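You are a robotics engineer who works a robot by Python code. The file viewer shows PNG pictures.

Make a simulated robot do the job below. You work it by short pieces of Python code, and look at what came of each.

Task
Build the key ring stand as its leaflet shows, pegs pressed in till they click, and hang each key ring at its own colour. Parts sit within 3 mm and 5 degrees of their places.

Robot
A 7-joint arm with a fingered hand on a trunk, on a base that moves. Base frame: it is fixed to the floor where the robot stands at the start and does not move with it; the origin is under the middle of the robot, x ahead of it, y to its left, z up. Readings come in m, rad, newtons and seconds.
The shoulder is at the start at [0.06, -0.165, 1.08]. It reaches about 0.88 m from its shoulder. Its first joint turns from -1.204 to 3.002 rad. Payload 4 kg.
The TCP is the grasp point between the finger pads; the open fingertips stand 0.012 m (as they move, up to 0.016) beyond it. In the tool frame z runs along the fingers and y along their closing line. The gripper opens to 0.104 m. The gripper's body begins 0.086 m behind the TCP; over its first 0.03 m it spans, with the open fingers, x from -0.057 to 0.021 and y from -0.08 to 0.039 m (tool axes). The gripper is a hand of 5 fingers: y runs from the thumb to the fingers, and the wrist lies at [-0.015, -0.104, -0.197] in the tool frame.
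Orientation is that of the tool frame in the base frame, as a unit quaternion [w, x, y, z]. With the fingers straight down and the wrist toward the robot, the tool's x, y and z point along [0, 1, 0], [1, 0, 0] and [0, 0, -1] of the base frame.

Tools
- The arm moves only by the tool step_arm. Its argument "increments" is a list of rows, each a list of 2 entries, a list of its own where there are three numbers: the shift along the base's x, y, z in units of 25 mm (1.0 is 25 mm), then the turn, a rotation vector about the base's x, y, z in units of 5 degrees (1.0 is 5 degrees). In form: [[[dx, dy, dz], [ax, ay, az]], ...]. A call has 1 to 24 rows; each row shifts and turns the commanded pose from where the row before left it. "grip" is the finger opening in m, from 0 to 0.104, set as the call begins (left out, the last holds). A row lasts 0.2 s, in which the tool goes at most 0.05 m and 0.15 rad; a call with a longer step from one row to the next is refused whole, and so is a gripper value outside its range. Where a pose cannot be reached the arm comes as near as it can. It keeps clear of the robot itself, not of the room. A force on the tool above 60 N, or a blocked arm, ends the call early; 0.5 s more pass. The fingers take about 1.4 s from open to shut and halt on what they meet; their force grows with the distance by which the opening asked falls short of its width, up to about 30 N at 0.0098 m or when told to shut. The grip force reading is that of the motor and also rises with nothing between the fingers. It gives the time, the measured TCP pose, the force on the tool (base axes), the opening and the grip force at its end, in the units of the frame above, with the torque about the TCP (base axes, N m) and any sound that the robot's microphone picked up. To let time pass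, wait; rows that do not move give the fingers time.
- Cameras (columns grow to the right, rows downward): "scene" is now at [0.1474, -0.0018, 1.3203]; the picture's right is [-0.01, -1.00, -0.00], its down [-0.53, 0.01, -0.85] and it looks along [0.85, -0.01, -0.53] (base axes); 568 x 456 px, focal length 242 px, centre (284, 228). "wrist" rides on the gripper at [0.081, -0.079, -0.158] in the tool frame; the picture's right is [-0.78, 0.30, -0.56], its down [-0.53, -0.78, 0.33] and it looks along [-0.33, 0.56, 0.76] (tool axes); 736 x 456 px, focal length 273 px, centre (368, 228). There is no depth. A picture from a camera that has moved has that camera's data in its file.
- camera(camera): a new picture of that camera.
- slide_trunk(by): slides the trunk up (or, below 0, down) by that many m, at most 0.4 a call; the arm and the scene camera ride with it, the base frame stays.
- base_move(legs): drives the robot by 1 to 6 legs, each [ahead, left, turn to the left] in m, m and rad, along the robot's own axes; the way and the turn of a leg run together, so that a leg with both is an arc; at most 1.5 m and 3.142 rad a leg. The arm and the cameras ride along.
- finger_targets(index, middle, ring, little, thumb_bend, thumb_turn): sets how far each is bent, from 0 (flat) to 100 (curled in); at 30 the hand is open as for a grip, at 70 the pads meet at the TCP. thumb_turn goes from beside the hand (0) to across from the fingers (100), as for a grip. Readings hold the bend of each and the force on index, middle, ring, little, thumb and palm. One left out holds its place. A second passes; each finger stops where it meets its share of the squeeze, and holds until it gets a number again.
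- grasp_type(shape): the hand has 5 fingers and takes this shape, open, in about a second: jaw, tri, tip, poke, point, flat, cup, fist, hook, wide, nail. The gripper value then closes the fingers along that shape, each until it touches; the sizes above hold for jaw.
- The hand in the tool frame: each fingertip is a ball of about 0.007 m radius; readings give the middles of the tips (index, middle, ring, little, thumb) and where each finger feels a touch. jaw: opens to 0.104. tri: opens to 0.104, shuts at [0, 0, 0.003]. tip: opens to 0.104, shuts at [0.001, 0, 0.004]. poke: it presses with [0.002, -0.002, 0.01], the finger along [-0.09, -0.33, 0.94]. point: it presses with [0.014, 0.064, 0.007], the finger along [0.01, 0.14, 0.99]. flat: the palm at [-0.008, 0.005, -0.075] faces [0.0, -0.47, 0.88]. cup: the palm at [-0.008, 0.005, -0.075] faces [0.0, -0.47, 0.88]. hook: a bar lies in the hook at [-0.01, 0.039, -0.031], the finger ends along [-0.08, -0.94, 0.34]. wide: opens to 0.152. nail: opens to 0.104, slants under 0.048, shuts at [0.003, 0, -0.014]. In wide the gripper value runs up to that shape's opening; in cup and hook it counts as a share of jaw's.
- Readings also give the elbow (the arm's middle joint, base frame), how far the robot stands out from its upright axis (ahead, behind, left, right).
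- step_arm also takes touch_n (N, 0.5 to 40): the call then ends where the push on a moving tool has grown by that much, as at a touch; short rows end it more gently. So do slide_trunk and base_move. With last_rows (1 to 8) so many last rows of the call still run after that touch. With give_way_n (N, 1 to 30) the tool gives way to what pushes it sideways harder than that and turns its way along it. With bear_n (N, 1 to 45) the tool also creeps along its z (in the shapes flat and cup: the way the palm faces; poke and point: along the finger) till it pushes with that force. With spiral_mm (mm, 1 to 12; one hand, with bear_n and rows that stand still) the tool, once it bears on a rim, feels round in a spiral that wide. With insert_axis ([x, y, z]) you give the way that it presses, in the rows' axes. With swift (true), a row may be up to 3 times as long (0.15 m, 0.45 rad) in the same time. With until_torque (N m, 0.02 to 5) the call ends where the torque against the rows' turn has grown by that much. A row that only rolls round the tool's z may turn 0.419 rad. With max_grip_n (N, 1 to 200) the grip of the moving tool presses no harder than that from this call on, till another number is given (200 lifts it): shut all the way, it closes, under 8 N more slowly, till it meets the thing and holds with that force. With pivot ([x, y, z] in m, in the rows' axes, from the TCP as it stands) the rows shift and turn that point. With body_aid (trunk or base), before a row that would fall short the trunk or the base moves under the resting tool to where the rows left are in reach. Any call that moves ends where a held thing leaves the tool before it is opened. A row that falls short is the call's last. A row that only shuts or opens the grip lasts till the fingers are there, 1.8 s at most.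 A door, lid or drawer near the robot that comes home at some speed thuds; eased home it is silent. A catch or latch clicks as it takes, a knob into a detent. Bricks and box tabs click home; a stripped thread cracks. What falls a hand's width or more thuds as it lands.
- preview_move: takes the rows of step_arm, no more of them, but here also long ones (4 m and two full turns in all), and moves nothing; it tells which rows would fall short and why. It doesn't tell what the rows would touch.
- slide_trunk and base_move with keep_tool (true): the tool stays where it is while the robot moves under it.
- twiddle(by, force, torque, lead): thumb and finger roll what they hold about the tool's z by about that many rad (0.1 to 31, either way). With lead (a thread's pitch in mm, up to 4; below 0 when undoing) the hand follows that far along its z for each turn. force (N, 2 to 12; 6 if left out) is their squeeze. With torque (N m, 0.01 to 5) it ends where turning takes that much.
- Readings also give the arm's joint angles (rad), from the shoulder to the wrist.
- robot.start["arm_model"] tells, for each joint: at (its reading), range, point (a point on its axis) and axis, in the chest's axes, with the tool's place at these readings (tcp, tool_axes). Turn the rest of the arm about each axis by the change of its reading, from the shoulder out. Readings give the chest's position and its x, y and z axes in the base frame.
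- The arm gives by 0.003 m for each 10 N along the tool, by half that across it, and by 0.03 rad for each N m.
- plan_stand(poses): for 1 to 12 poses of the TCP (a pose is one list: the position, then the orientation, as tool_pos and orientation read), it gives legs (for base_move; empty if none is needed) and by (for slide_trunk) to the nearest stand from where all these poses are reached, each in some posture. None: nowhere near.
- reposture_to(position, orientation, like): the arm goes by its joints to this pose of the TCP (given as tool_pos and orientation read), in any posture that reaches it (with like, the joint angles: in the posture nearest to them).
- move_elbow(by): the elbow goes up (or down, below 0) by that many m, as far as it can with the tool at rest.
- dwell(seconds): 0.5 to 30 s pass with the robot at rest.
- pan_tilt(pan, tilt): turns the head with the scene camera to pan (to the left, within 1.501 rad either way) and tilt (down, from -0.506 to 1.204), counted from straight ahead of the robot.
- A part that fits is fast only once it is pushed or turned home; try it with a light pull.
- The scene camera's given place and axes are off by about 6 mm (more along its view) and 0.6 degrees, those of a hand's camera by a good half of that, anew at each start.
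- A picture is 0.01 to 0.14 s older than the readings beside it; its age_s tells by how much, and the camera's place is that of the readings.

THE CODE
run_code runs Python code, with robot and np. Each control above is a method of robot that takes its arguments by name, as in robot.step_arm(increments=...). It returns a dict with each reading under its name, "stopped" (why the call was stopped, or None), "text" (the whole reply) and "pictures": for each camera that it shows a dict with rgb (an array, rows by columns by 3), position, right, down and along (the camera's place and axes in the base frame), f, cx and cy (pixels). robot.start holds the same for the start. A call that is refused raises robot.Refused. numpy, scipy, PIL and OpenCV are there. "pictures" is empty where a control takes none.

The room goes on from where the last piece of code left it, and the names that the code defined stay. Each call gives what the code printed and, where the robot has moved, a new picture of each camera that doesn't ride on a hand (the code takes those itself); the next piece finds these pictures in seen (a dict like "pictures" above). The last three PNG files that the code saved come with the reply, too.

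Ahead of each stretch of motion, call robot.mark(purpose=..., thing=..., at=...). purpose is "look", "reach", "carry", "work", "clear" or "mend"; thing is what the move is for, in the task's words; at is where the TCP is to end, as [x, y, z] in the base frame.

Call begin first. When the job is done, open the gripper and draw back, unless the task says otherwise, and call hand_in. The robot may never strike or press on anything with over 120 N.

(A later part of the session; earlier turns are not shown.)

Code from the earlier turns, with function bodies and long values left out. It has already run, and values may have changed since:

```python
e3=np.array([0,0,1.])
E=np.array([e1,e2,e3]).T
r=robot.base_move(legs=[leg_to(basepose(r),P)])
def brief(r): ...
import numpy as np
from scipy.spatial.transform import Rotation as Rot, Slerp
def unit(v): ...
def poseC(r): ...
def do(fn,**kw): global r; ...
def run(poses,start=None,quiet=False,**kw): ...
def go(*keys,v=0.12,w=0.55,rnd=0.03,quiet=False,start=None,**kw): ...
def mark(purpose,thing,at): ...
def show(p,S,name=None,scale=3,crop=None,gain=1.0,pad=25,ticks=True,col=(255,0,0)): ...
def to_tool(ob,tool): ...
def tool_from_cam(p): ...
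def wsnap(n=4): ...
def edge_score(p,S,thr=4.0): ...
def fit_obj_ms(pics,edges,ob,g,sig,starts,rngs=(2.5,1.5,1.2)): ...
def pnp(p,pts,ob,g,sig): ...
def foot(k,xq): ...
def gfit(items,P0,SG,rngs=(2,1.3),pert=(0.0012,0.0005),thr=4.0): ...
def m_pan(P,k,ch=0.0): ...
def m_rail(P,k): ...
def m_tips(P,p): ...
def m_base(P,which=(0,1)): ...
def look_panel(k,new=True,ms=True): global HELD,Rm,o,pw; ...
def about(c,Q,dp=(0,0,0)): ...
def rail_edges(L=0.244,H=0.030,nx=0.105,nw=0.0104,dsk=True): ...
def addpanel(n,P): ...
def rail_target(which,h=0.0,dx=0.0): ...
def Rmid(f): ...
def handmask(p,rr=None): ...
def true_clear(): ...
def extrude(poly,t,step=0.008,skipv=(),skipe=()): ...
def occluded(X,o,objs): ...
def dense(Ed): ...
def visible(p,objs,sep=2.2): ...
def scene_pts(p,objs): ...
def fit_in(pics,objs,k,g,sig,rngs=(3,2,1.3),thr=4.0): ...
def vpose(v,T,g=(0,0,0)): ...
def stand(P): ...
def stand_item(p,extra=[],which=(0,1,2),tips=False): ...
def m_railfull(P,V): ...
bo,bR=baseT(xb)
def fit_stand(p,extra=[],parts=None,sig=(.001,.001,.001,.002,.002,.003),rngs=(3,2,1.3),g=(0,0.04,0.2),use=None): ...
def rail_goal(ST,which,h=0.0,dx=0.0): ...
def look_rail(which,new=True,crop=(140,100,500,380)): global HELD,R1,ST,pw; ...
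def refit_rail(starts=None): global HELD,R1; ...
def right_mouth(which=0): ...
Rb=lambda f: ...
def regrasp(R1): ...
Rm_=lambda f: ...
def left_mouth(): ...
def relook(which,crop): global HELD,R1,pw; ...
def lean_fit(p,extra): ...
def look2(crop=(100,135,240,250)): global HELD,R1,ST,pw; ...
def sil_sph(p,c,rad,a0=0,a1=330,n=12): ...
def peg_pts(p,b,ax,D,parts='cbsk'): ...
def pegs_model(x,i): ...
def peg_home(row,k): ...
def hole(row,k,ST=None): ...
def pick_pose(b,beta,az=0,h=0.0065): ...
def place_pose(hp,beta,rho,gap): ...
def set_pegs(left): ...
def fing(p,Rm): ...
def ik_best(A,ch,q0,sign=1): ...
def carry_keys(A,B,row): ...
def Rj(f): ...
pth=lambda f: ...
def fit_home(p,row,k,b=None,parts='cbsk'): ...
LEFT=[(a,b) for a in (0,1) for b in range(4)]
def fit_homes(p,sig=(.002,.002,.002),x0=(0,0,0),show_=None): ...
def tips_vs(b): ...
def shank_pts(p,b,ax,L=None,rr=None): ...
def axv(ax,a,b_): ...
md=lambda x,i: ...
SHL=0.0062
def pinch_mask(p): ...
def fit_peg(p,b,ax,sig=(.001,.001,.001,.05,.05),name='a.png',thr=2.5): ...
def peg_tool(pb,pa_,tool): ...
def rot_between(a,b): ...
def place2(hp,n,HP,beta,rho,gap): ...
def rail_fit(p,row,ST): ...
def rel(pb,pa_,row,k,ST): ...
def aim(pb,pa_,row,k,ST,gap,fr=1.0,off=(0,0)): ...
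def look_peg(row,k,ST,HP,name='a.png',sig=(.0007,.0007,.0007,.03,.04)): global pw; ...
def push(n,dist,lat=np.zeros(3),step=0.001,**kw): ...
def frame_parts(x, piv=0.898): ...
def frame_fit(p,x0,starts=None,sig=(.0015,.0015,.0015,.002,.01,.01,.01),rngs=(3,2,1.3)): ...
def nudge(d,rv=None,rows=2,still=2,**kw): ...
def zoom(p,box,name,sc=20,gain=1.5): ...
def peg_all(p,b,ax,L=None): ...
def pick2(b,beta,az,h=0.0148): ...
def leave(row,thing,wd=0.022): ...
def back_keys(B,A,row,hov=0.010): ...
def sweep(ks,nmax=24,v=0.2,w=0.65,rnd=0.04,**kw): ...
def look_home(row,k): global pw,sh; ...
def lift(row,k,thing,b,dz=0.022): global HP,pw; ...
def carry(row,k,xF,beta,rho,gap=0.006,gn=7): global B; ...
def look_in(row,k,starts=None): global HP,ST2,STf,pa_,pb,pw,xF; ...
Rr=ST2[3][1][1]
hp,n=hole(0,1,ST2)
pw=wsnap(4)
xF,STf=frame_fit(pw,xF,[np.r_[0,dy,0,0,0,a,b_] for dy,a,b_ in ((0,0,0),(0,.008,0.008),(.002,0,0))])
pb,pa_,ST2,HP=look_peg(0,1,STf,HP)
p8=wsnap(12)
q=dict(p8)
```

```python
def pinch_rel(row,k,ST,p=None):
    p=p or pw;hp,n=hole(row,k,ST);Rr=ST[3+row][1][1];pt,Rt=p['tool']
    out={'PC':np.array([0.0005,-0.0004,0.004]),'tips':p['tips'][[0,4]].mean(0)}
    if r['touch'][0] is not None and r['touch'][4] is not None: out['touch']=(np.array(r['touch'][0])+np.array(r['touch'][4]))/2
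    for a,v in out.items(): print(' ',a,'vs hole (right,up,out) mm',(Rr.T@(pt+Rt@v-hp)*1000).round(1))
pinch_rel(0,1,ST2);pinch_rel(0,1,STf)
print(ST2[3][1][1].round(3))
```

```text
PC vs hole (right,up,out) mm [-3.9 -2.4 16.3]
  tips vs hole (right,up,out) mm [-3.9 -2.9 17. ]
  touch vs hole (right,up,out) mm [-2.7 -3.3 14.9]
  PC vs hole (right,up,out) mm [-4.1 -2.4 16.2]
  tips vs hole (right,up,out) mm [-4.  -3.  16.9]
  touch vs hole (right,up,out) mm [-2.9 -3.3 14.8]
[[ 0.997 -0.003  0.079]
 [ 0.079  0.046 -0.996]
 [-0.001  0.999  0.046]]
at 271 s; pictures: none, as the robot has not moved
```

```python
Rr=ST2[3][1][1]
nudge(Rr[:,0]*0.0036+Rr[:,1]*0.0024,rows=5,still=1)
look_in(0,1);pinch_rel(0,1,ST2)
```

```text
stopped None | tcpC [0.2746 0.4651 1.1322] F [-0.0602 -7.4998 -0.4   ] M [-0.0234 -0.0274  0.03  ] w 0.0 gf 6.6
  axesC [0.724 0.58  0.373] [ 0.52  -0.103 -0.848] [-0.453  0.808 -0.377] q [1.569, -0.019, -1.621, 1.005, -2.084, 1.182, 0.37]
  ff [8.8, 0.1, 0.0, 0.0, 7.6, 0.0] bend [68.0, 100.0, 100.0, 100.0, 70.0, 100.0] baseC [ 0.4221 -0.276 ] 90.1 chestz 1.3054 elbowC [0.5597 0.1224 1.3034]
  >> touch: [[0.0032, 0.0042, 0.0058], -, -, -, [0.0014, -0.0023, 0.0049]] | joints allow a turn about the tool's z of: [3.84, -1.745] | heard: snap
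 base shift [ 0.5 -3.4  2.8] yaw -0.17 sway 0.58 rock L,R [2.62 2.58] score 206
fit med|res| px [(0.31, 21)]
 peg change [ 0.  -0.3 -0.3] [ 0.9 -0.2] sd [0.3 0.3 0.6] [1.4 1. ]
fit med|res| px [(0.24, 134)]
 change [-0.1  0.   0.2] mm [0.63 0.14 0.09] deg  sd [0.1 0.1 0.2] [0.25 0.14 0.09]
 tip vs hole (right, up, gap) mm [ 0.4   0.51 -6.61]  axis tilt (right,up) deg [-3.3 -2.1]
 in hand (array([ 0.0088, -0.0011,  0.0145]), array([-0.5655,  0.1157, -0.8166])) tips [[0.0006, 0.0075, 0.0041], [-0.0018, -0.007, 0.0032]]
  PC vs hole (right,up,out) mm [-1.9  0.1 12.9]
  tips vs hole (right,up,out) mm [-2.3 -0.7 13.8]
  touch vs hole (right,up,out) mm [-0.4 -0.8 10.9]
at 273 s; pictures: scene, a.png
```

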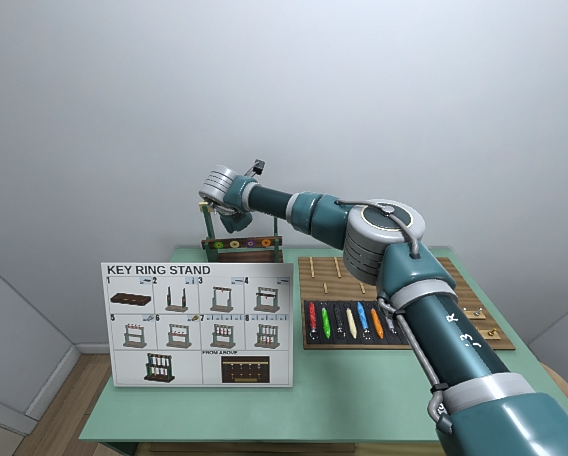

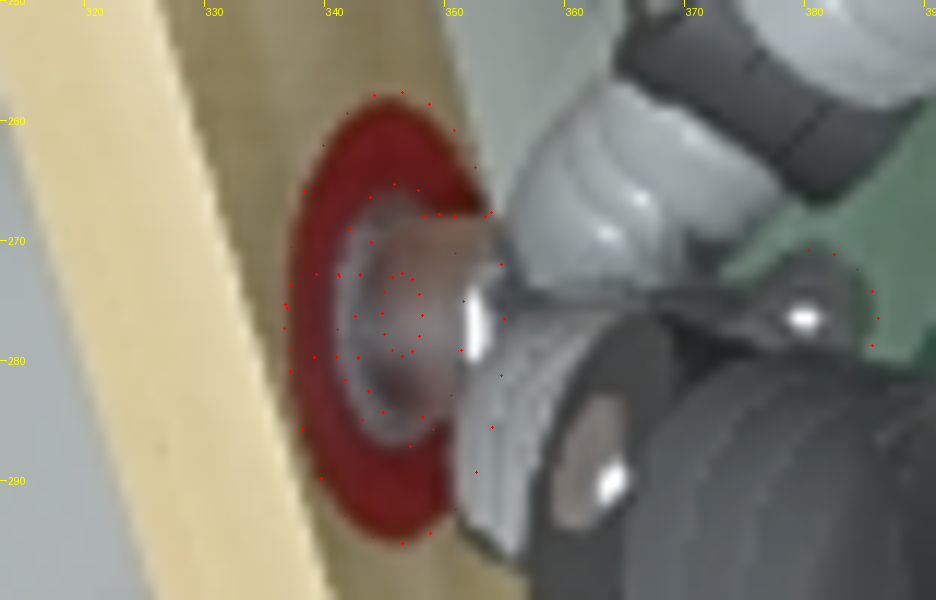

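```python
def pull(row,k,d=0.0075):
    global pw,xF,STf
    n=hole(row,k,STf)[1];nudge(n*d,rows=4,still=2)
    pw=wsnap(4);zoom(pw,(322,255,392,300),'b.png',13)
    xF,STf=frame_fit(pw,xF,[np.r_[0,0,0,0,0,a,b_] for a,b_ in ((0,0),(-.012,-.012),(0,-0.035),(-0.035,0),(-.035,-.035))]);pinch_rel(row,k,STf)
pull(0,1)
```

```text
stopped None | tcpC [0.2763 0.4611 1.133 ] F [-0.276  -0.4938 -0.4   ] M [-0.0151  0.0165 -0.02  ] w 0.0008 gf 3.6
  axesC [0.727 0.575 0.375] [ 0.519 -0.104 -0.848] [-0.449  0.811 -0.374] q [1.574, -0.003, -1.625, 1.045, -2.094, 1.19, 0.398]
  ff [3.4, 0.1, 0.0, 0.0, 3.4, 0.1] bend [69.0, 98.0, 100.0, 100.0, 70.0, 100.0] baseC [ 0.4221 -0.2759] 90.0 chestz 1.3058 elbowC [0.5653 0.1219 1.3035]
  >> mean force: [-0.31, -0.43, -0.45] | touch: [[0.0007, 0.0019, 0.0037], -, -, -, [0.0012, -0.0031, 0.0049]] | joints allow a turn about the tool's z of: [3.84, -1.745]
 base shift [-0.3 -3.3  2.7] yaw -0.15 sway 0.73 rock L,R [2.4  2.51] score 196
  PC vs hole (right,up,out) mm [-0.9  0.7 14.7]
  tips vs hole (right,up,out) mm [ 0.3  0.7 14.8]
  touch vs hole (right,up,out) mm [-0.7  0.9 14.2]
at 274 s; pictures: scene, b.png
```

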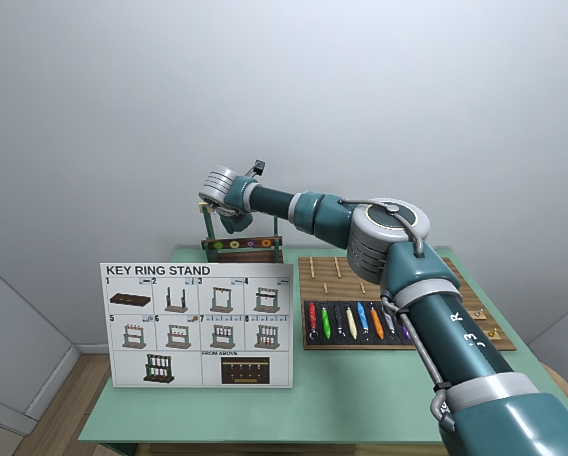

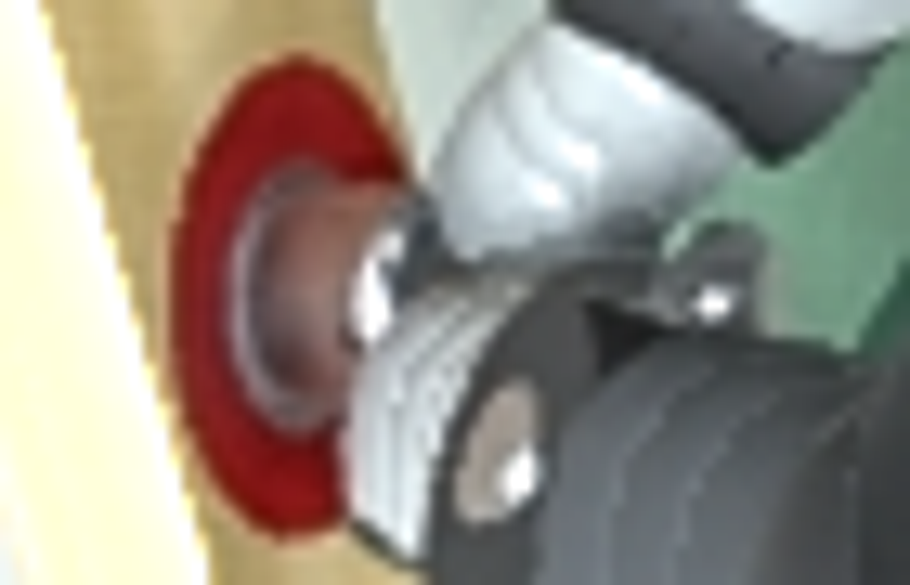

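```python
pull(0,1,0.003)
leave(0,'silver peg')
p1=wsnap(4);zoom(p1,(300,225,420,365),'b.png',6,1.1)
A=pick2(peg_home(0,2)+[-0.002,0.0006,0.001],35,70)
mark('reach','silver peg',A[0])
set_pegs([a for a in LEFT if a!=(0,2)])
ps=sweep(back_keys(poseC(r),A,0));run(ps)
b=look_home(0,2)
```

```text
stopped None | tcpC [0.276  0.4576 1.1335] F [-0.0981 -0.7552 -0.2   ] M [ 0.0343 -0.0111  0.01  ] w 0.0008 gf 2.8
  axesC [0.726 0.577 0.374] [ 0.519 -0.103 -0.848] [-0.451  0.81  -0.375] q [1.576, 0.005, -1.625, 1.065, -2.096, 1.197, 0.408]
  ff [3.5, 0.0, 0.0, 0.0, 3.1, 0.1] bend [69.0, 98.0, 100.0, 100.0, 70.0, 100.0] baseC [ 0.4221 -0.2761] 90.1 chestz 1.3058 elbowC [0.5671 0.1192 1.3054]
  >> mean force: [0.16, -0.12, -0.69] | touch: [[0.0013, 0.0018, 0.0049], -, -, -, [0.0017, -0.003, 0.0045]] | joints allow a turn about the tool's z of: [3.84, -1.745]
 base shift [-1.1 -2.3  2.3] yaw -0.2 sway 0.87 rock L,R [1.77 1.52] score 192
  PC vs hole (right,up,out) mm [-0.7  0.9 14.5]
  tips vs hole (right,up,out) mm [-0.2  0.5 15. ]
  touch vs hole (right,up,out) mm [-0.3  1.3 13.4]
stopped None | tcpC [0.2958 0.437  1.1433] F [0.2614 0.1779 0.    ] M [ 0.0027 -0.0096 -0.04  ] w 0.0248 gf 0.0
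  axesC [0.726 0.577 0.374] [ 0.519 -0.103 -0.848] [-0.451  0.81  -0.375] q [1.599, 0.098, -1.621, 1.232, -2.103, 1.243, 0.471]
  ff [0.0, 0.1, 0.1, 0.0, 0.0, 0.1] bend [61.0, 93.0, 95.0, 96.0, 61.0, 100.0] baseC [ 0.4221 -0.276 ] 90.1 chestz 1.3058 elbowC [0.6014 0.1231 1.3139]
  >> joints allow a turn about the tool's z of: [4.712, -1.745]
check: n 24 arm (0.109, 'leaflet', 0) hand (0.05, 'peg11', 23) ikerr 0.0 jmargin 0.54 q end [ 0.82  1.34 -1.34  1.1  -0.26  0.71  0.68] elbow [ 0.915 -0.141  1.243]
stopped None | tcpC [0.9407 0.2639 0.9272] F [ 0.1089 -0.3849 -0.8   ] M [ 0.0069  0.0123 -0.01  ] w 0.0248 gf 0.0
  axesC [-0.393 -0.724 -0.566] [-0.909  0.398  0.122] [ 0.137  0.563 -0.815] q [0.803, 1.337, -1.309, 1.105, -0.297, 0.709, 0.702]
  ff [0.1, 0.0, 0.0, 0.0, 0.0, 0.0] bend [61.0, 93.0, 95.0, 96.0, 61.0, 100.0] baseC [ 0.4221 -0.276 ] 90.1 chestz 1.3075 elbowC [ 0.9127 -0.1459  1.2414]
  >> joints allow a turn about the tool's z of: [0.873, -3.665]
 pegs shift [-2.4  0.7  1.2] sd [0.  0.1 0.1] score 132 of 204
 tips (along closing, across, height) mm [[19.2, -2.6, 29.5], [-17.2, -1.6, 25.9]]
at 283 s; pictures: scene, b.png, a.png
```

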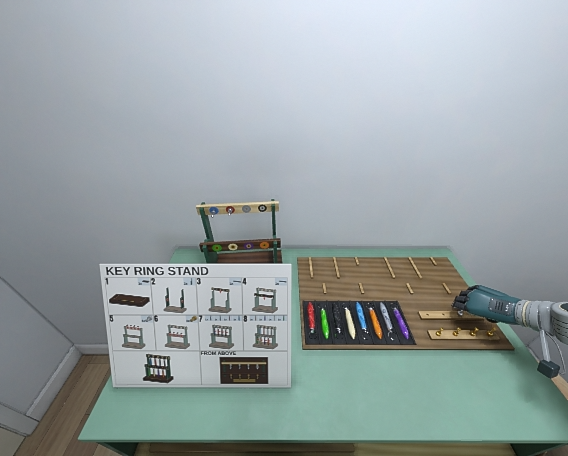

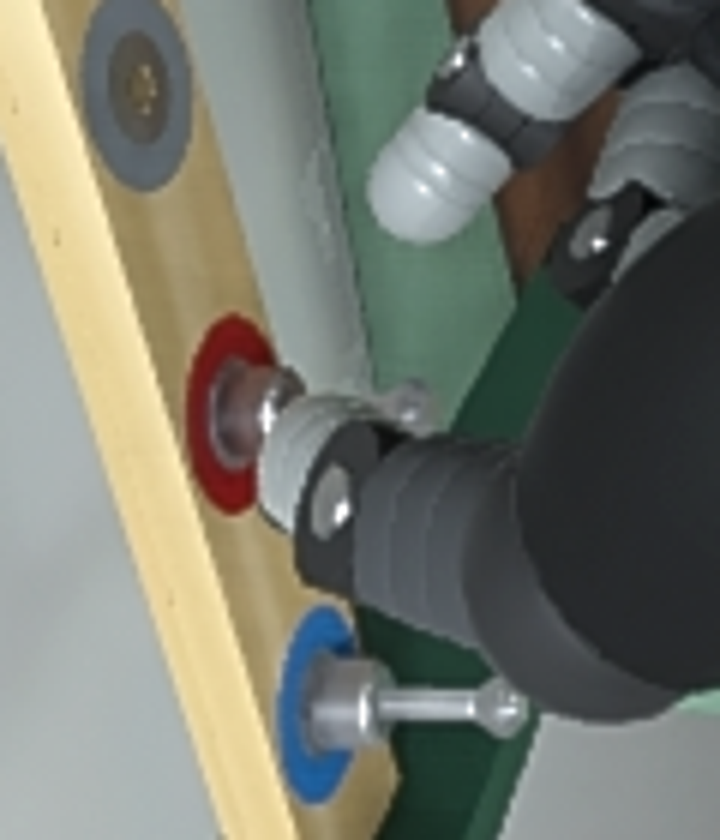

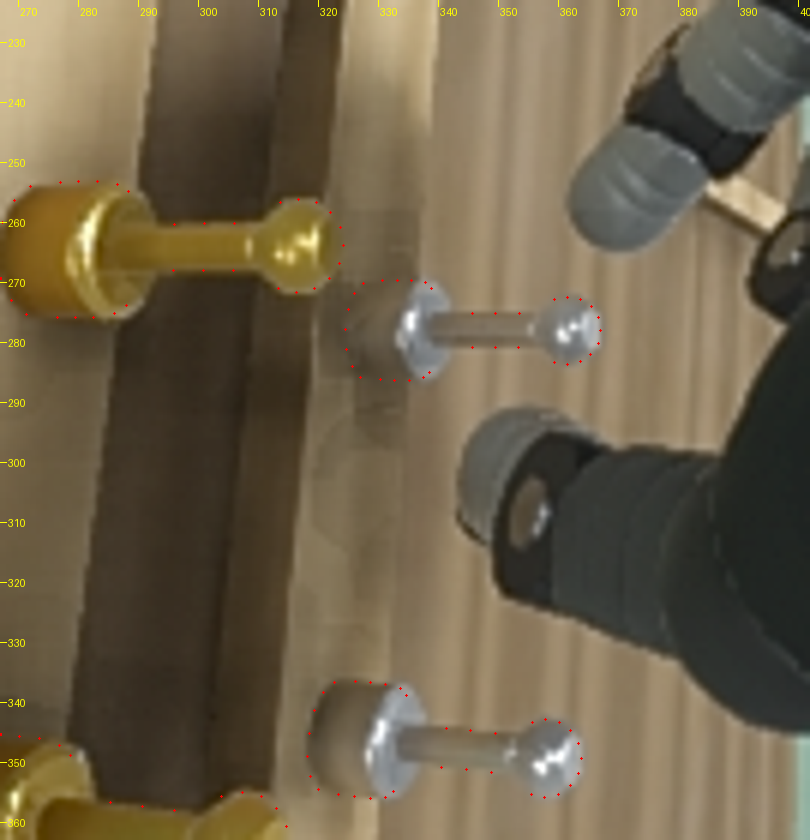

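```python
xF,STf=frame_fit(p1,xF,[np.r_[0,0,0,0,s_,a,b_] for s_ in (0,-.012) for a,b_ in ((0,0),(-.03,-.03),(0,-0.03),(-0.015,-.015),(.01,-.03))])
A=pick2(b,35,70)
go(A,start=pw['tool'],v=0.025,w=0.3,rnd=0.003,grip=0.014,quiet=True)
b=look_home(0,2)
```

```text
base shift [ 0.4 -3.5  0.6] yaw -0.13 sway -0.11 rock L,R [0.26 0.45] score 219
 pegs shift [-0.6  0.4  1.4] sd [0.  0.1 0.1] score 104 of 204
 tips (along closing, across, height) mm [[8.5, 3.2, 18.6], [-8.0, 3.1, 16.9]]
at 284 s; pictures: scene, a.png
```

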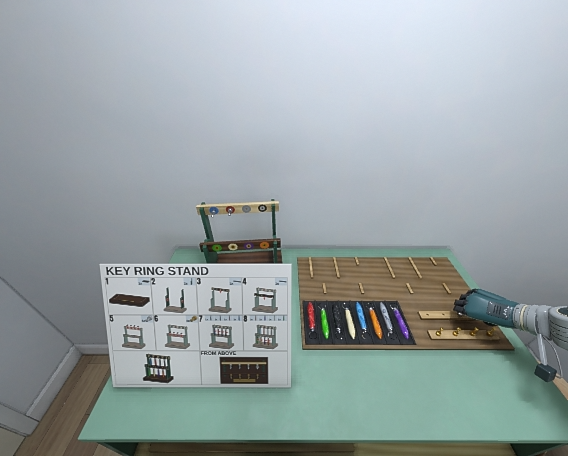

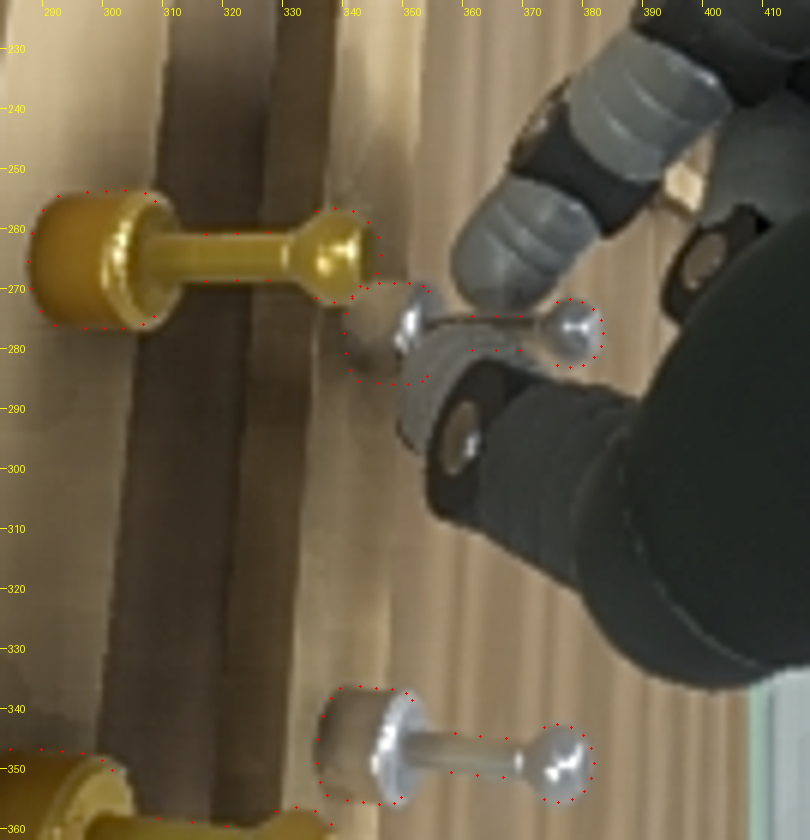

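```python
brief(r);print(A[0],pw['tool'][0],pw['tips'][[0,4]])
b=look_home(0,2);brief(r);print(pw['tool'][0],pw['tips'][[0,4]])
```

```text
stopped None | tcpC [0.9409 0.2606 0.9166] F [-0.5083 -0.0399  0.5   ] M [ 0.0316 -0.0015 -0.01  ] w 0.0174 gf 4.0
  axesC [-0.399 -0.721 -0.567] [-0.906  0.405  0.121] [ 0.142  0.562 -0.815] q [0.773, 1.325, -1.302, 1.091, -0.267, 0.7, 0.67]
  ff [0.6, 0.0, 0.0, 0.0, 0.5, 0.2] bend [71.0, 95.0, 97.0, 98.0, 65.0, 100.0] baseC [ 0.4221 -0.276 ] 90.1 chestz 1.3075 elbowC [ 0.9138 -0.139   1.2383]
  >> touch: [[0.0, 0.0026, 0.002], -, -, -, [-0.0008, -0.0012, 0.0021]] | joints allow a turn about the tool's z of: [0.873, -3.665]
[0.9381 0.262  0.9172] [0.9408 0.2608 0.9186] [[ 0.0017  0.009   0.0008]
 [ 0.0014 -0.0075  0.0006]]
 pegs shift [-0.6  0.4  1.5] sd [0.  0.1 0.1] score 107 of 204
 tips (along closing, across, height) mm [[8.5, 3.1, 18.5], [-7.9, 3.0, 16.9]]
stopped None | tcpC [0.9409 0.2606 0.9166] F [-0.5083 -0.0399  0.5   ] M [ 0.0316 -0.0015 -0.01  ] w 0.0174 gf 4.0
  axesC [-0.399 -0.721 -0.567] [-0.906  0.405  0.121] [ 0.142  0.562 -0.815] q [0.773, 1.325, -1.302, 1.091, -0.267, 0.7, 0.67]
  ff [0.6, 0.0, 0.0, 0.0, 0.5, 0.2] bend [71.0, 95.0, 97.0, 98.0, 65.0, 100.0] baseC [ 0.4221 -0.276 ] 90.1 chestz 1.3075 elbowC [ 0.9138 -0.139   1.2383]
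  >> touch: [[0.0, 0.0026, 0.002], -, -, -, [-0.0008, -0.0012, 0.0021]] | joints allow a turn about the tool's z of: [0.873, -3.665]
[0.9408 0.2608 0.9186] [[ 0.0017  0.009   0.0008]
 [ 0.0014 -0.0075  0.0006]]
at 284 s; pictures: a.png
```

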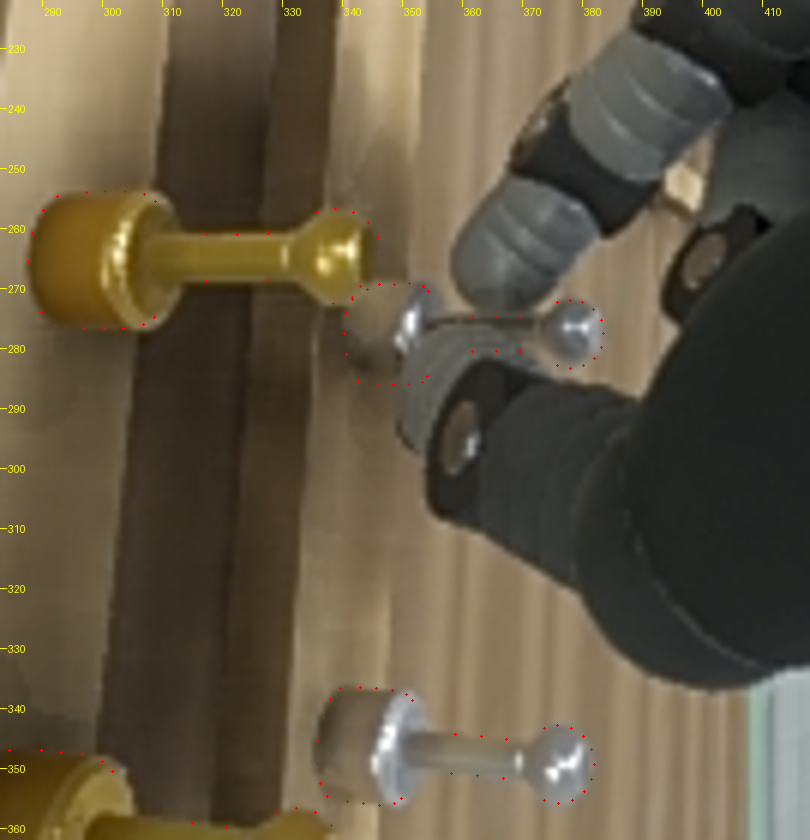

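```python
A=pick2(b,35,70)
mark('mend','silver peg',A[0])
t0=pw['tool']
run([(t0[0],t0[1]),((t0[0]+A[0])/2,t0[1]),(A[0],t0[1])],start=t0,grip=0.022)
b=look_home(0,2);print(pw['tips'][[0,4]],pick2(b,35,70)[0]-pw['tool'][0])
```

```text
stopped None | tcpC [0.9398 0.2607 0.9152] F [-1.1674  0.0854  0.1   ] M [-0.0165 -0.0151  0.    ] w 0.021 gf 0.2
  axesC [-0.399 -0.721 -0.567] [-0.906  0.405  0.121] [ 0.142  0.562 -0.815] q [0.77, 1.321, -1.302, 1.089, -0.265, 0.695, 0.667]
  ff [0.1, 0.0, 0.0, 0.0, 0.1, 0.0] bend [61.0, 93.0, 95.0, 96.0, 61.0, 100.0] baseC [ 0.4221 -0.276 ] 90.1 chestz 1.3075 elbowC [ 0.9112 -0.1417  1.2379]
  >> joints allow a turn about the tool's z of: [0.873, -3.665]
 pegs shift [-1.1  1.   0.7] sd [0.  0.1 0.1] score 113 of 204
 tips (along closing, across, height) mm [[19.0, 0.3, 15.8], [-17.9, 1.2, 11.7]]
[[ 0.0002  0.0179  0.0041]
 [ 0.0007 -0.0192  0.0033]] [0.0005 0.0006 0.0009]
at 286 s; pictures: scene, a.png
```

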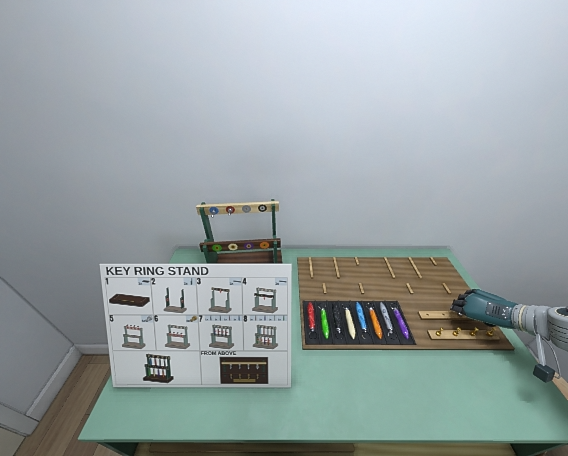

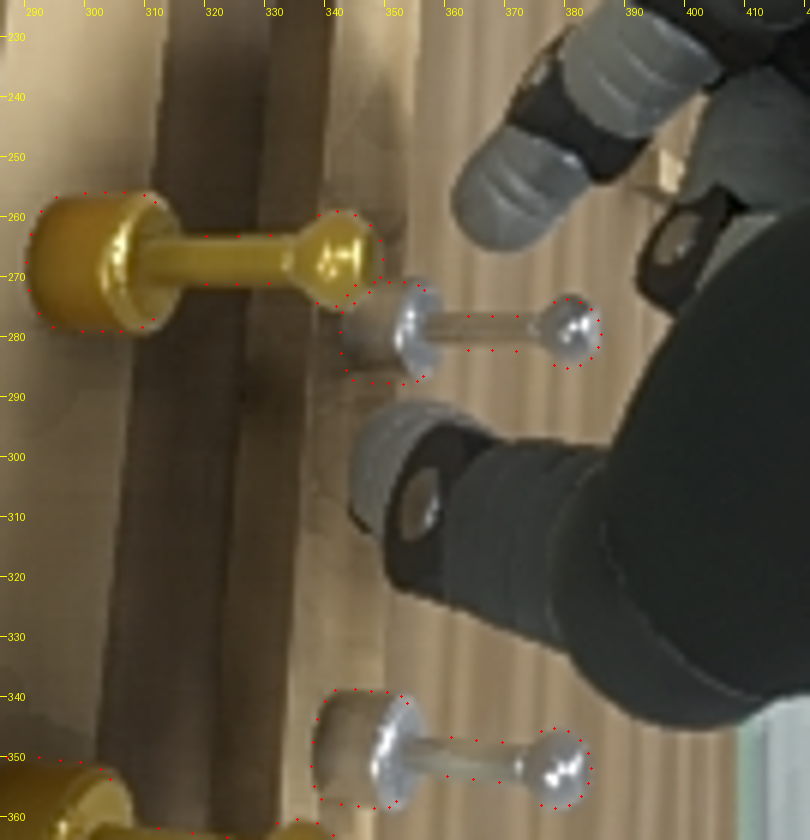

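```python
d_=pick2(b,35,70)[0]-pw['tool'][0]
nudge(d_,rows=1,still=5,grip=0,max_grip_n=6)
b=look_home(0,2);print(pw['tips'][[0,4]])
```

```text
stopped None | tcpC [0.9386 0.2634 0.9163] F [-0.1089  0.3849  1.6   ] M [ 0.0274 -0.0234 -0.07  ] w 0.0016 gf 2.9
  axesC [-0.399 -0.721 -0.567] [-0.906  0.405  0.121] [ 0.142  0.562 -0.815] q [0.775, 1.318, -1.302, 1.084, -0.269, 0.7, 0.672]
  ff [3.8, 0.0, 0.1, 0.0, 3.1, 0.0] bend [69.0, 97.0, 98.0, 99.0, 68.0, 100.0] baseC [ 0.4221 -0.276 ] 90.1 chestz 1.3075 elbowC [ 0.9124 -0.1432  1.2365]
  >> mean force: [-0.14, 0.53, 1.05] | touch: [[0.0027, 0.0012, 0.0057], -, -, -, [0.0017, -0.0068, 0.0051]] | joints allow a turn about the tool's z of: [0.873, -3.665]
 pegs shift [-2.1  1.6  1.9] sd [0.  0.1 0.1] score 113 of 204
 tips (along closing, across, height) mm [[7.0, 1.2, 15.0], [-8.3, 0.3, 15.6]]
[[ 0.0025  0.0054  0.0031]
 [ 0.0003 -0.0097  0.0016]]
at 287 s; pictures: scene, a.png
```

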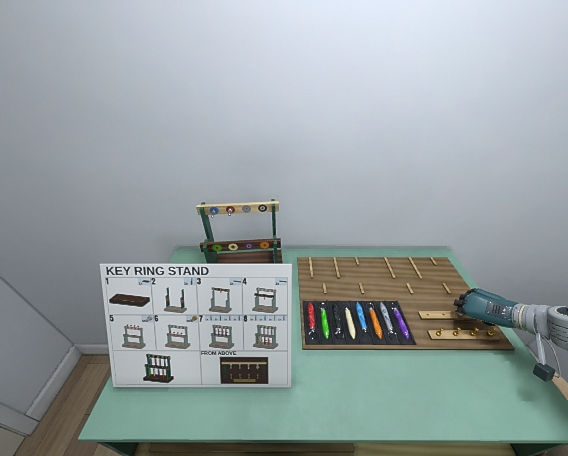

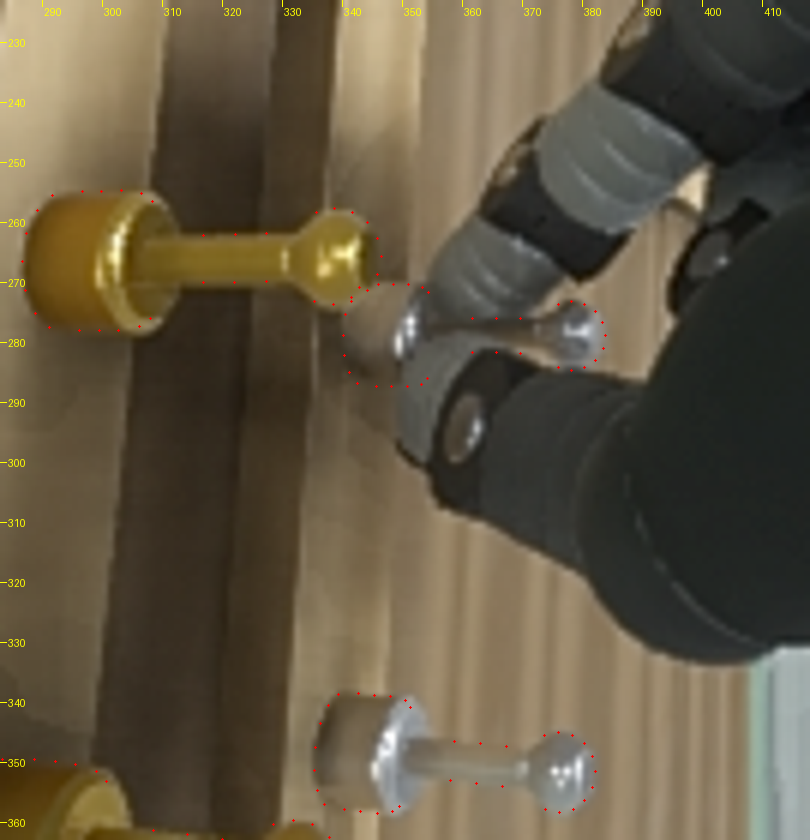

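```python
lift(0,2,'silver peg',b)
import shutil;shutil.copy('a.png','b.png')
ff=r['finger forces']
if min(ff[0],ff[4])>1.5 and abs(HP[1][1]-0.1)<0.12:
    xF=np.r_[0.0005,-0.0028,0.0015,0,0,0.003,0.005]
    HP=(HP[0],unit(0.5*HP[1]+0.5*np.array([-0.55,0.12,-0.826])))
    ps=carry(0,2,xF,35,30);run(ps,max_grip_n=7)
    look_in(0,2);pinch_rel(0,2,ST2)
```

```text
stopped None | tcpC [0.9387 0.2618 0.9364] F [-0.8097  0.2905  0.4   ] M [-0.0096 -0.0027  0.03  ] w 0.0 gf 2.9
  axesC [-0.403 -0.722 -0.562] [-0.905  0.405  0.129] [ 0.135  0.56  -0.817] q [0.808, 1.361, -1.304, 1.138, -0.307, 0.7, 0.735]
  ff [3.1, 0.0, 0.1, 0.0, 3.1, 0.1] bend [68.0, 98.0, 100.0, 100.0, 68.0, 100.0] baseC [ 0.4221 -0.276 ] 90.1 chestz 1.3075 elbowC [ 0.9164 -0.1476  1.2499]
  >> touch: [[0.0027, 0.0, 0.0044], -, -, -, [0.003, -0.0045, 0.0042]] | joints allow a turn about the tool's z of: [0.698, -3.665]
fit med|res| px [(0.2, 28)]
 peg change [-0.2 -0.6 -1.4] [0.5 2.6] sd [0.1 0.7 0.4] [1.3 0.9]
 in hand (array([ 0.0108, -0.0035,  0.0161]), array([-0.5614,  0.0773, -0.8239])) tips [[0.0025, 0.0054, 0.0031], [0.0004, -0.01, 0.0031]]
check: n 24 arm (0.093, 'leaflet', 23) hand (0.065, 'leaflet', 20) ikerr 0.0 jmargin 0.57 q end [ 1.55  0.17 -1.61  1.27 -2.14  1.18  0.39] elbow [0.631 0.12  1.298]
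stopped None | tcpC [0.3233 0.4422 1.1314] F [-0.3976  0.3032  0.1   ] M [ 0.0054 -0.0192  0.04  ] w 0.0 gf 3.1
  axesC [0.685 0.619 0.384] [ 0.524 -0.054 -0.85 ] [-0.505  0.784 -0.361] q [1.567, 0.197, -1.62, 1.307, -2.126, 1.18, 0.396]
  ff [2.9, 0.0, 0.0, 0.0, 2.5, 0.0] bend [67.0, 98.0, 99.0, 100.0, 68.0, 100.0] baseC [ 0.4221 -0.276 ] 90.0 chestz 1.3049 elbowC [0.6338 0.1207 1.3039]
  >> touch: [[0.0033, 0.0008, 0.0031], -, -, -, [0.0031, -0.0022, 0.003]] | joints allow a turn about the tool's z of: [4.363, -1.571]
 base shift [ 0.5 -1.1  1.1] yaw 0.03 sway 0.09 rock L,R [0.41 0.31] score 193
fit med|res| px [(0.22, 28)]
 peg change [ 0.1 -0.2 -0. ] [ 0.4 -1.6] sd [0.3 0.3 0.5] [1.3 1. ]
fit med|res| px [(0.19, 145)]
 change [-0.4  0.1 -0. ] mm [0.4  0.23 0.18] deg  sd [0.2 0.2 0.3] [0.24 0.14 0.11]
 tip vs hole (right, up, gap) mm [-0.81  3.11  8.52]  axis tilt (right,up) deg [ 1.6 -1.1]
 in hand (array([ 0.0107, -0.0035,  0.0159]), array([-0.5484,  0.127 , -0.8265])) tips [[0.0023, 0.0056, 0.0055], [0.0002, -0.009, 0.0021]]
  PC vs hole (right,up,out) mm [-1.3  0.8 30.5]
  tips vs hole (right,up,out) mm [-1.4  2.2 30.1]
  touch vs hole (right,up,out) mm [ 0.9  2.4 29.7]
at 295 s; pictures: scene, b.png, a.png
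```

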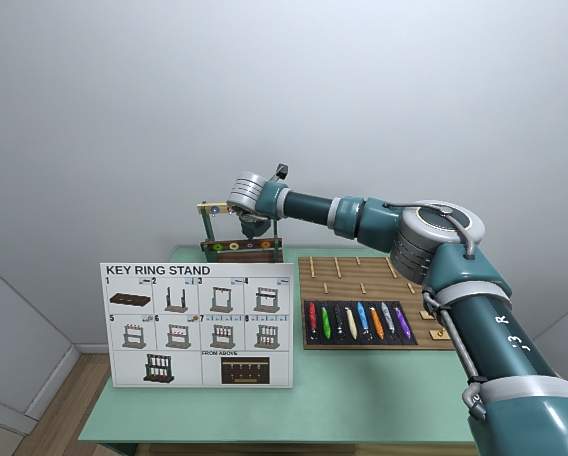

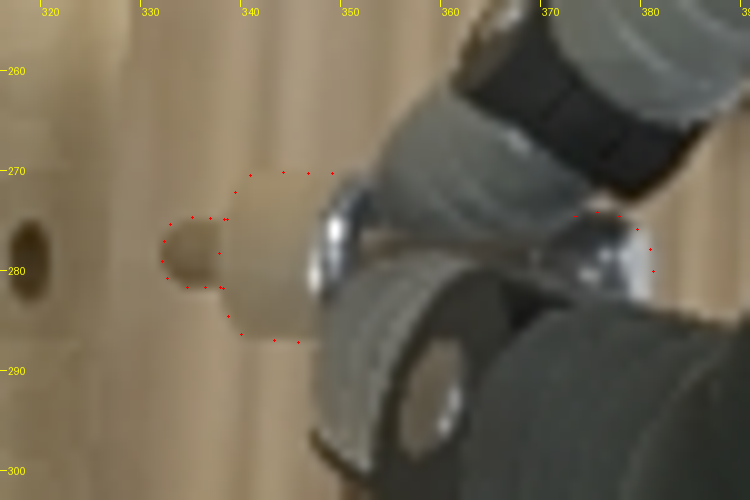

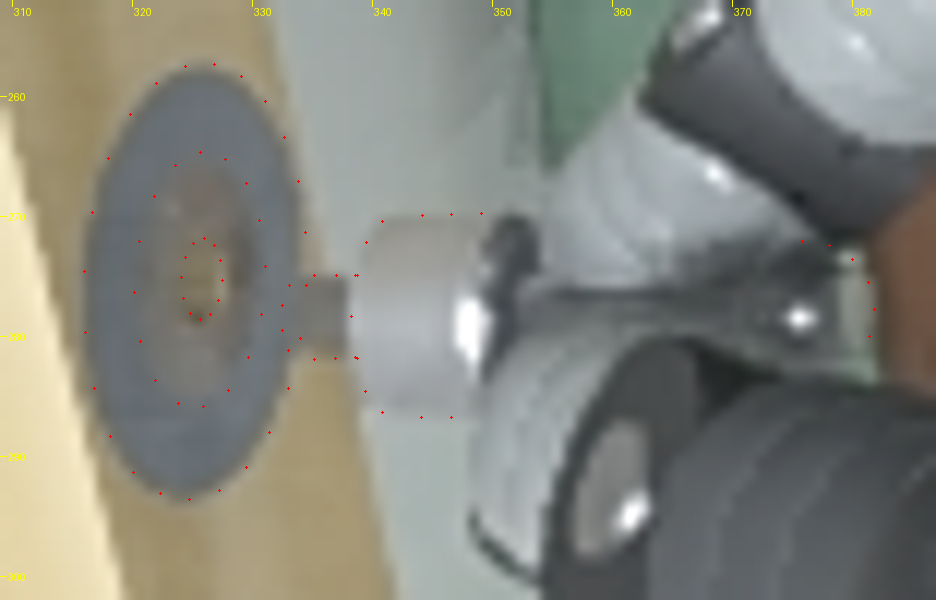

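```python
def aim(pb,pa_,row,k,ST,gap,fr=1.0,off=(0,0),up=0.02):
    hp,n=hole(row,k,ST);Rr=ST[3+row][1][1];tip=pb-pa_*SHL
    Q=Rot.from_rotvec(Rot.from_matrix(rot_between(pa_,unit(n+e3*up))).as_rotvec()*fr).as_matrix()
    pt,Rt=pw['tool'];return hp+n*gap+Rr[:,:2]@np.array(off)+Q@(pt-tip),Q@Rt
mark('work','silver peg',hole(0,2)[0]-bR[:,1]*0.004)
go(aim(pb,pa_,0,2,ST2,0.0008,fr=0.8,off=(0.0003,0.0002)),start=pw['tool'],v=0.02,w=0.2,rnd=0.002)
look_in(0,2);pinch_rel(0,2,ST2)
```

```text
stopped None | tcpC [0.3232 0.4488 1.1295] F [-0.8515  0.0708  0.    ] M [-0.0138 -0.0247  0.    ] w 0.0 gf 3.4
  axesC [0.698 0.619 0.36 ] [ 0.519 -0.09  -0.85 ] [-0.494  0.78  -0.384] q [1.566, 0.168, -1.607, 1.239, -2.087, 1.189, 0.367]
  ff [3.4, 0.1, 0.1, 0.0, 2.7, 0.1] bend [68.0, 98.0, 99.0, 100.0, 68.0, 100.0] baseC [ 0.4221 -0.276 ] 90.1 chestz 1.3048 elbowC [0.6231 0.1213 1.301 ]
  >> touch: [[0.0033, 0.0013, 0.004], -, -, -, [0.0019, -0.0035, 0.0031]] | joints allow a turn about the tool's z of: [4.538, -1.571]
 base shift [ 1.  -3.9  0.5] yaw -0.01 sway -0.11 rock L,R [0.65 0.56] score 194
fit med|res| px [(0.11, 26)]
 peg change [0.  0.4 0.1] [ 0. -0.] sd [0.3 0.3 0.5] [1.3 1.1]
fit med|res| px [(0.21, 137)]
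 change [-0.2 -0.1  0.3] mm [0.27 0.14 0.09] deg  sd [0.1 0.2 0.3] [0.25 0.14 0.1 ]
 tip vs hole (right, up, gap) mm [0.25 0.97 0.33]  axis tilt (right,up) deg [0.6 0.5]
 in hand (array([ 0.0111, -0.0036,  0.0161]), array([-0.5479,  0.1272, -0.8268])) tips [[0.0015, 0.0044, 0.0041], [-0.0005, -0.0105, 0.0027]]
  PC vs hole (right,up,out) mm [-0.7 -0.9 22.7]
  tips vs hole (right,up,out) mm [-1.9  1.6 22.9]
  touch vs hole (right,up,out) mm [ 0.6  0.6 21.8]
at 295 s; pictures: scene, a.png
```

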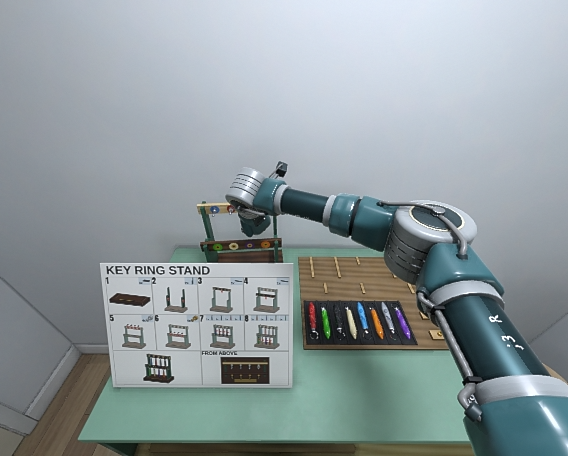

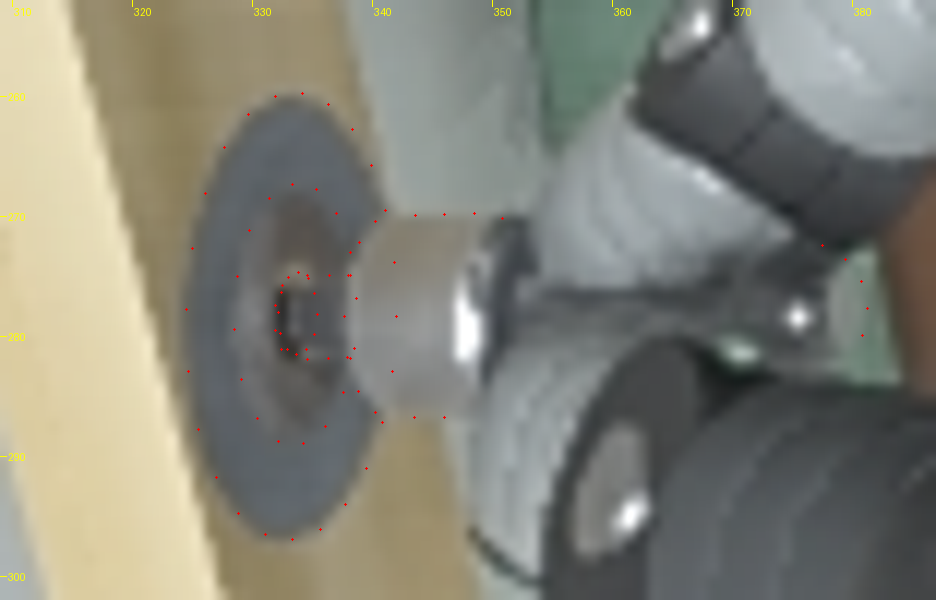

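```python
def pushv(v,step=0.001,**kw):
    k=max(1,int(round(np.linalg.norm(v)/step)))
    do('step_arm',increments=[[(E@v/k/0.025).tolist(),[0,0,0]]]*k,**kw);brief(r)
yb=bR[:,1];xb=bR[:,0]
pushv(yb*0.011+e3*0.0008+xb*0.0003,step=0.0015,touch_n=3.5)
look_in(0,2,[np.r_[0,0,0,0,s_,a,b_] for s_ in (0,.01,-.01) for a,b_ in ((0.03,0.03),(.015,.03),(0,.03),(.015,.015))]);pinch_rel(0,2,ST2)
```

```text
stopped None | tcpC [0.3229 0.4603 1.1302] F [-0.5974 -2.6633  0.8   ] M [0.0192 0.0054 0.    ] w 0.0 gf 6.2
  axesC [0.698 0.618 0.361] [ 0.52 -0.09 -0.85] [-0.492  0.781 -0.384] q [1.562, 0.15, -1.604, 1.182, -2.075, 1.171, 0.328]
  ff [4.9, 0.0, 0.1, 0.0, 4.7, 0.0] bend [68.0, 98.0, 99.0, 100.0, 68.0, 100.0] baseC [ 0.4221 -0.2761] 90.1 chestz 1.3057 elbowC [0.6187 0.1217 1.3024]
  >> touch: [[0.0026, 0.0018, 0.0031], -, -, -, [0.0025, -0.004, 0.0038]] | joints allow a turn about the tool's z of: [4.363, -1.571]
 base shift [ 0.7 -2.4  2.7] yaw 0.08 sway 0.04 rock L,R [2.17 2.21] score 199
fit med|res| px [(0.26, 23)]
 peg change [-0.6 -0.7  0. ] [ 0.3 -1.2] sd [0.4 0.3 0.5] [1.4 1.2]
fit med|res| px [(0.24, 139)]
 change [-0.5  0.2 -0.1] mm [0.57 0.24 0.16] deg  sd [0.2 0.2 0.3] [0.26 0.14 0.1 ]
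 tip vs hole (right, up, gap) mm [ 0.91  0.99 -1.83]  axis tilt (right,up) deg [ 1.2 -1.8]
 in hand (array([ 0.0102, -0.0038,  0.0158]), array([-0.5422,  0.1482, -0.8271])) tips [[0.001, 0.005, 0.0043], [-0.0006, -0.0091, 0.0014]]
  PC vs hole (right,up,out) mm [ 0.6 -1.5 19.8]
  tips vs hole (right,up,out) mm [-0.   0.2 20.8]
  touch vs hole (right,up,out) mm [ 2.   0.1 19.1]
at 297 s; pictures: scene, a.png
```

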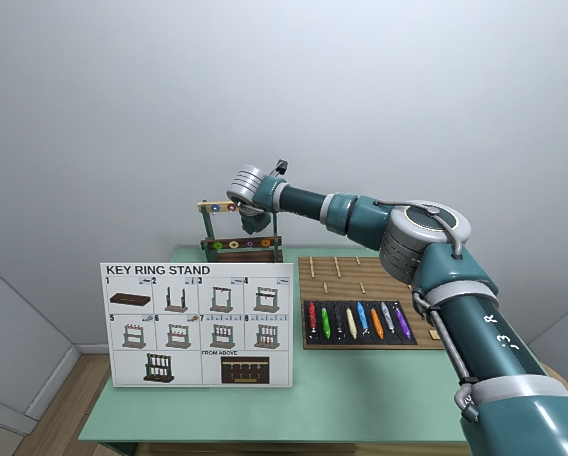

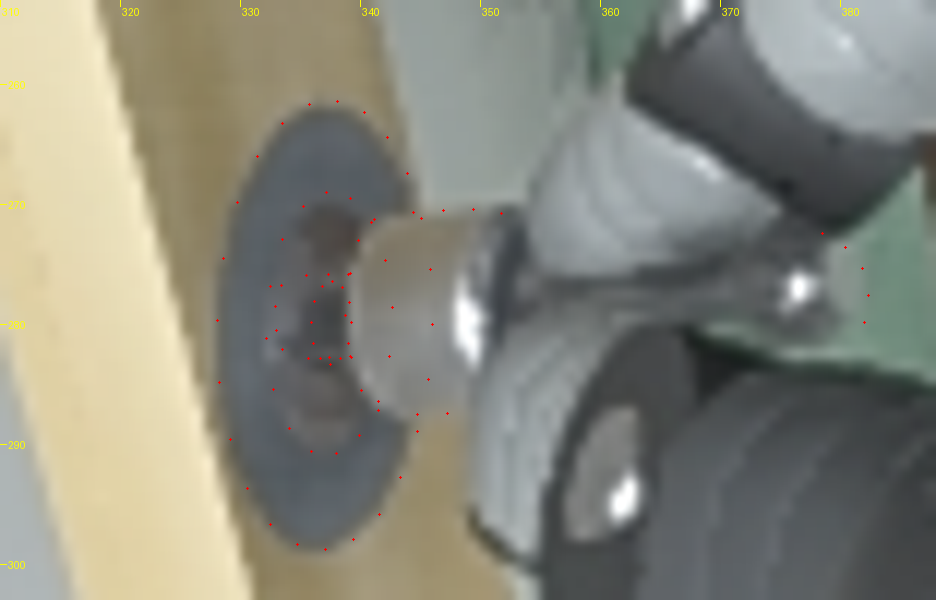

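```python
pushv(yb*0.0105+e3*0.0006-xb*0.0008,step=0.001,touch_n=9)
look_in(0,2,[np.r_[0,0,0,0,s_,a,a] for s_ in (0,.01,-.01) for a in (0,.01,.02)]);pinch_rel(0,2,ST2)
```

```text
stopped None | tcpC [0.3205 0.4689 1.1312] F [-0.1184 -8.7633 -0.2   ] M [-0.0289 -0.0082  0.    ] w 0.0008 gf 7.5
  axesC [0.699 0.617 0.36 ] [ 0.52  -0.094 -0.849] [-0.491  0.781 -0.386] q [1.56, 0.122, -1.599, 1.114, -2.059, 1.157, 0.284]
  ff [10.0, 0.0, 0.0, 0.1, 7.2, 0.0] bend [69.0, 100.0, 100.0, 100.0, 68.0, 100.0] baseC [ 0.4221 -0.2761] 90.1 chestz 1.3047 elbowC [0.6104 0.1183 1.3021]
  >> touch: [[0.0034, 0.0024, 0.0049], -, -, -, [0.0019, -0.004, 0.0038]] | joints allow a turn about the tool's z of: [4.363, -1.571]
 base shift [ 0.3 -2.5  3.7] yaw 0.11 sway -0.2 rock L,R [3.61 3.59] score 195
fit med|res| px [(0.26, 20)]
 peg change [ 0.4 -0.7 -0.6] [ 0.6 -2.3] sd [0.4 0.3 0.5] [1.5 1.3]
fit med|res| px [(0.24, 136)]
 change [-0.4  0.2 -0.1] mm [0.54 0.26 0.17] deg  sd [0.2 0.2 0.3] [0.26 0.14 0.09]
 tip vs hole (right, up, gap) mm [ 0.53  1.01 -4.31]  axis tilt (right,up) deg [ 2.9 -4.8]
 in hand (array([ 0.0098, -0.003 ,  0.0153]), array([-0.5292,  0.188 , -0.8274])) tips [[0.001, 0.005, 0.0043], [0.0004, -0.008, 0.0018]]
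  PC vs hole (right,up,out) mm [-0.  -1.5 16.5]
  tips vs hole (right,up,out) mm [-0.  -0.2 17.1]
  touch vs hole (right,up,out) mm [ 1.2 -0.5 15.1]
at 300 s; pictures: scene, a.png
```

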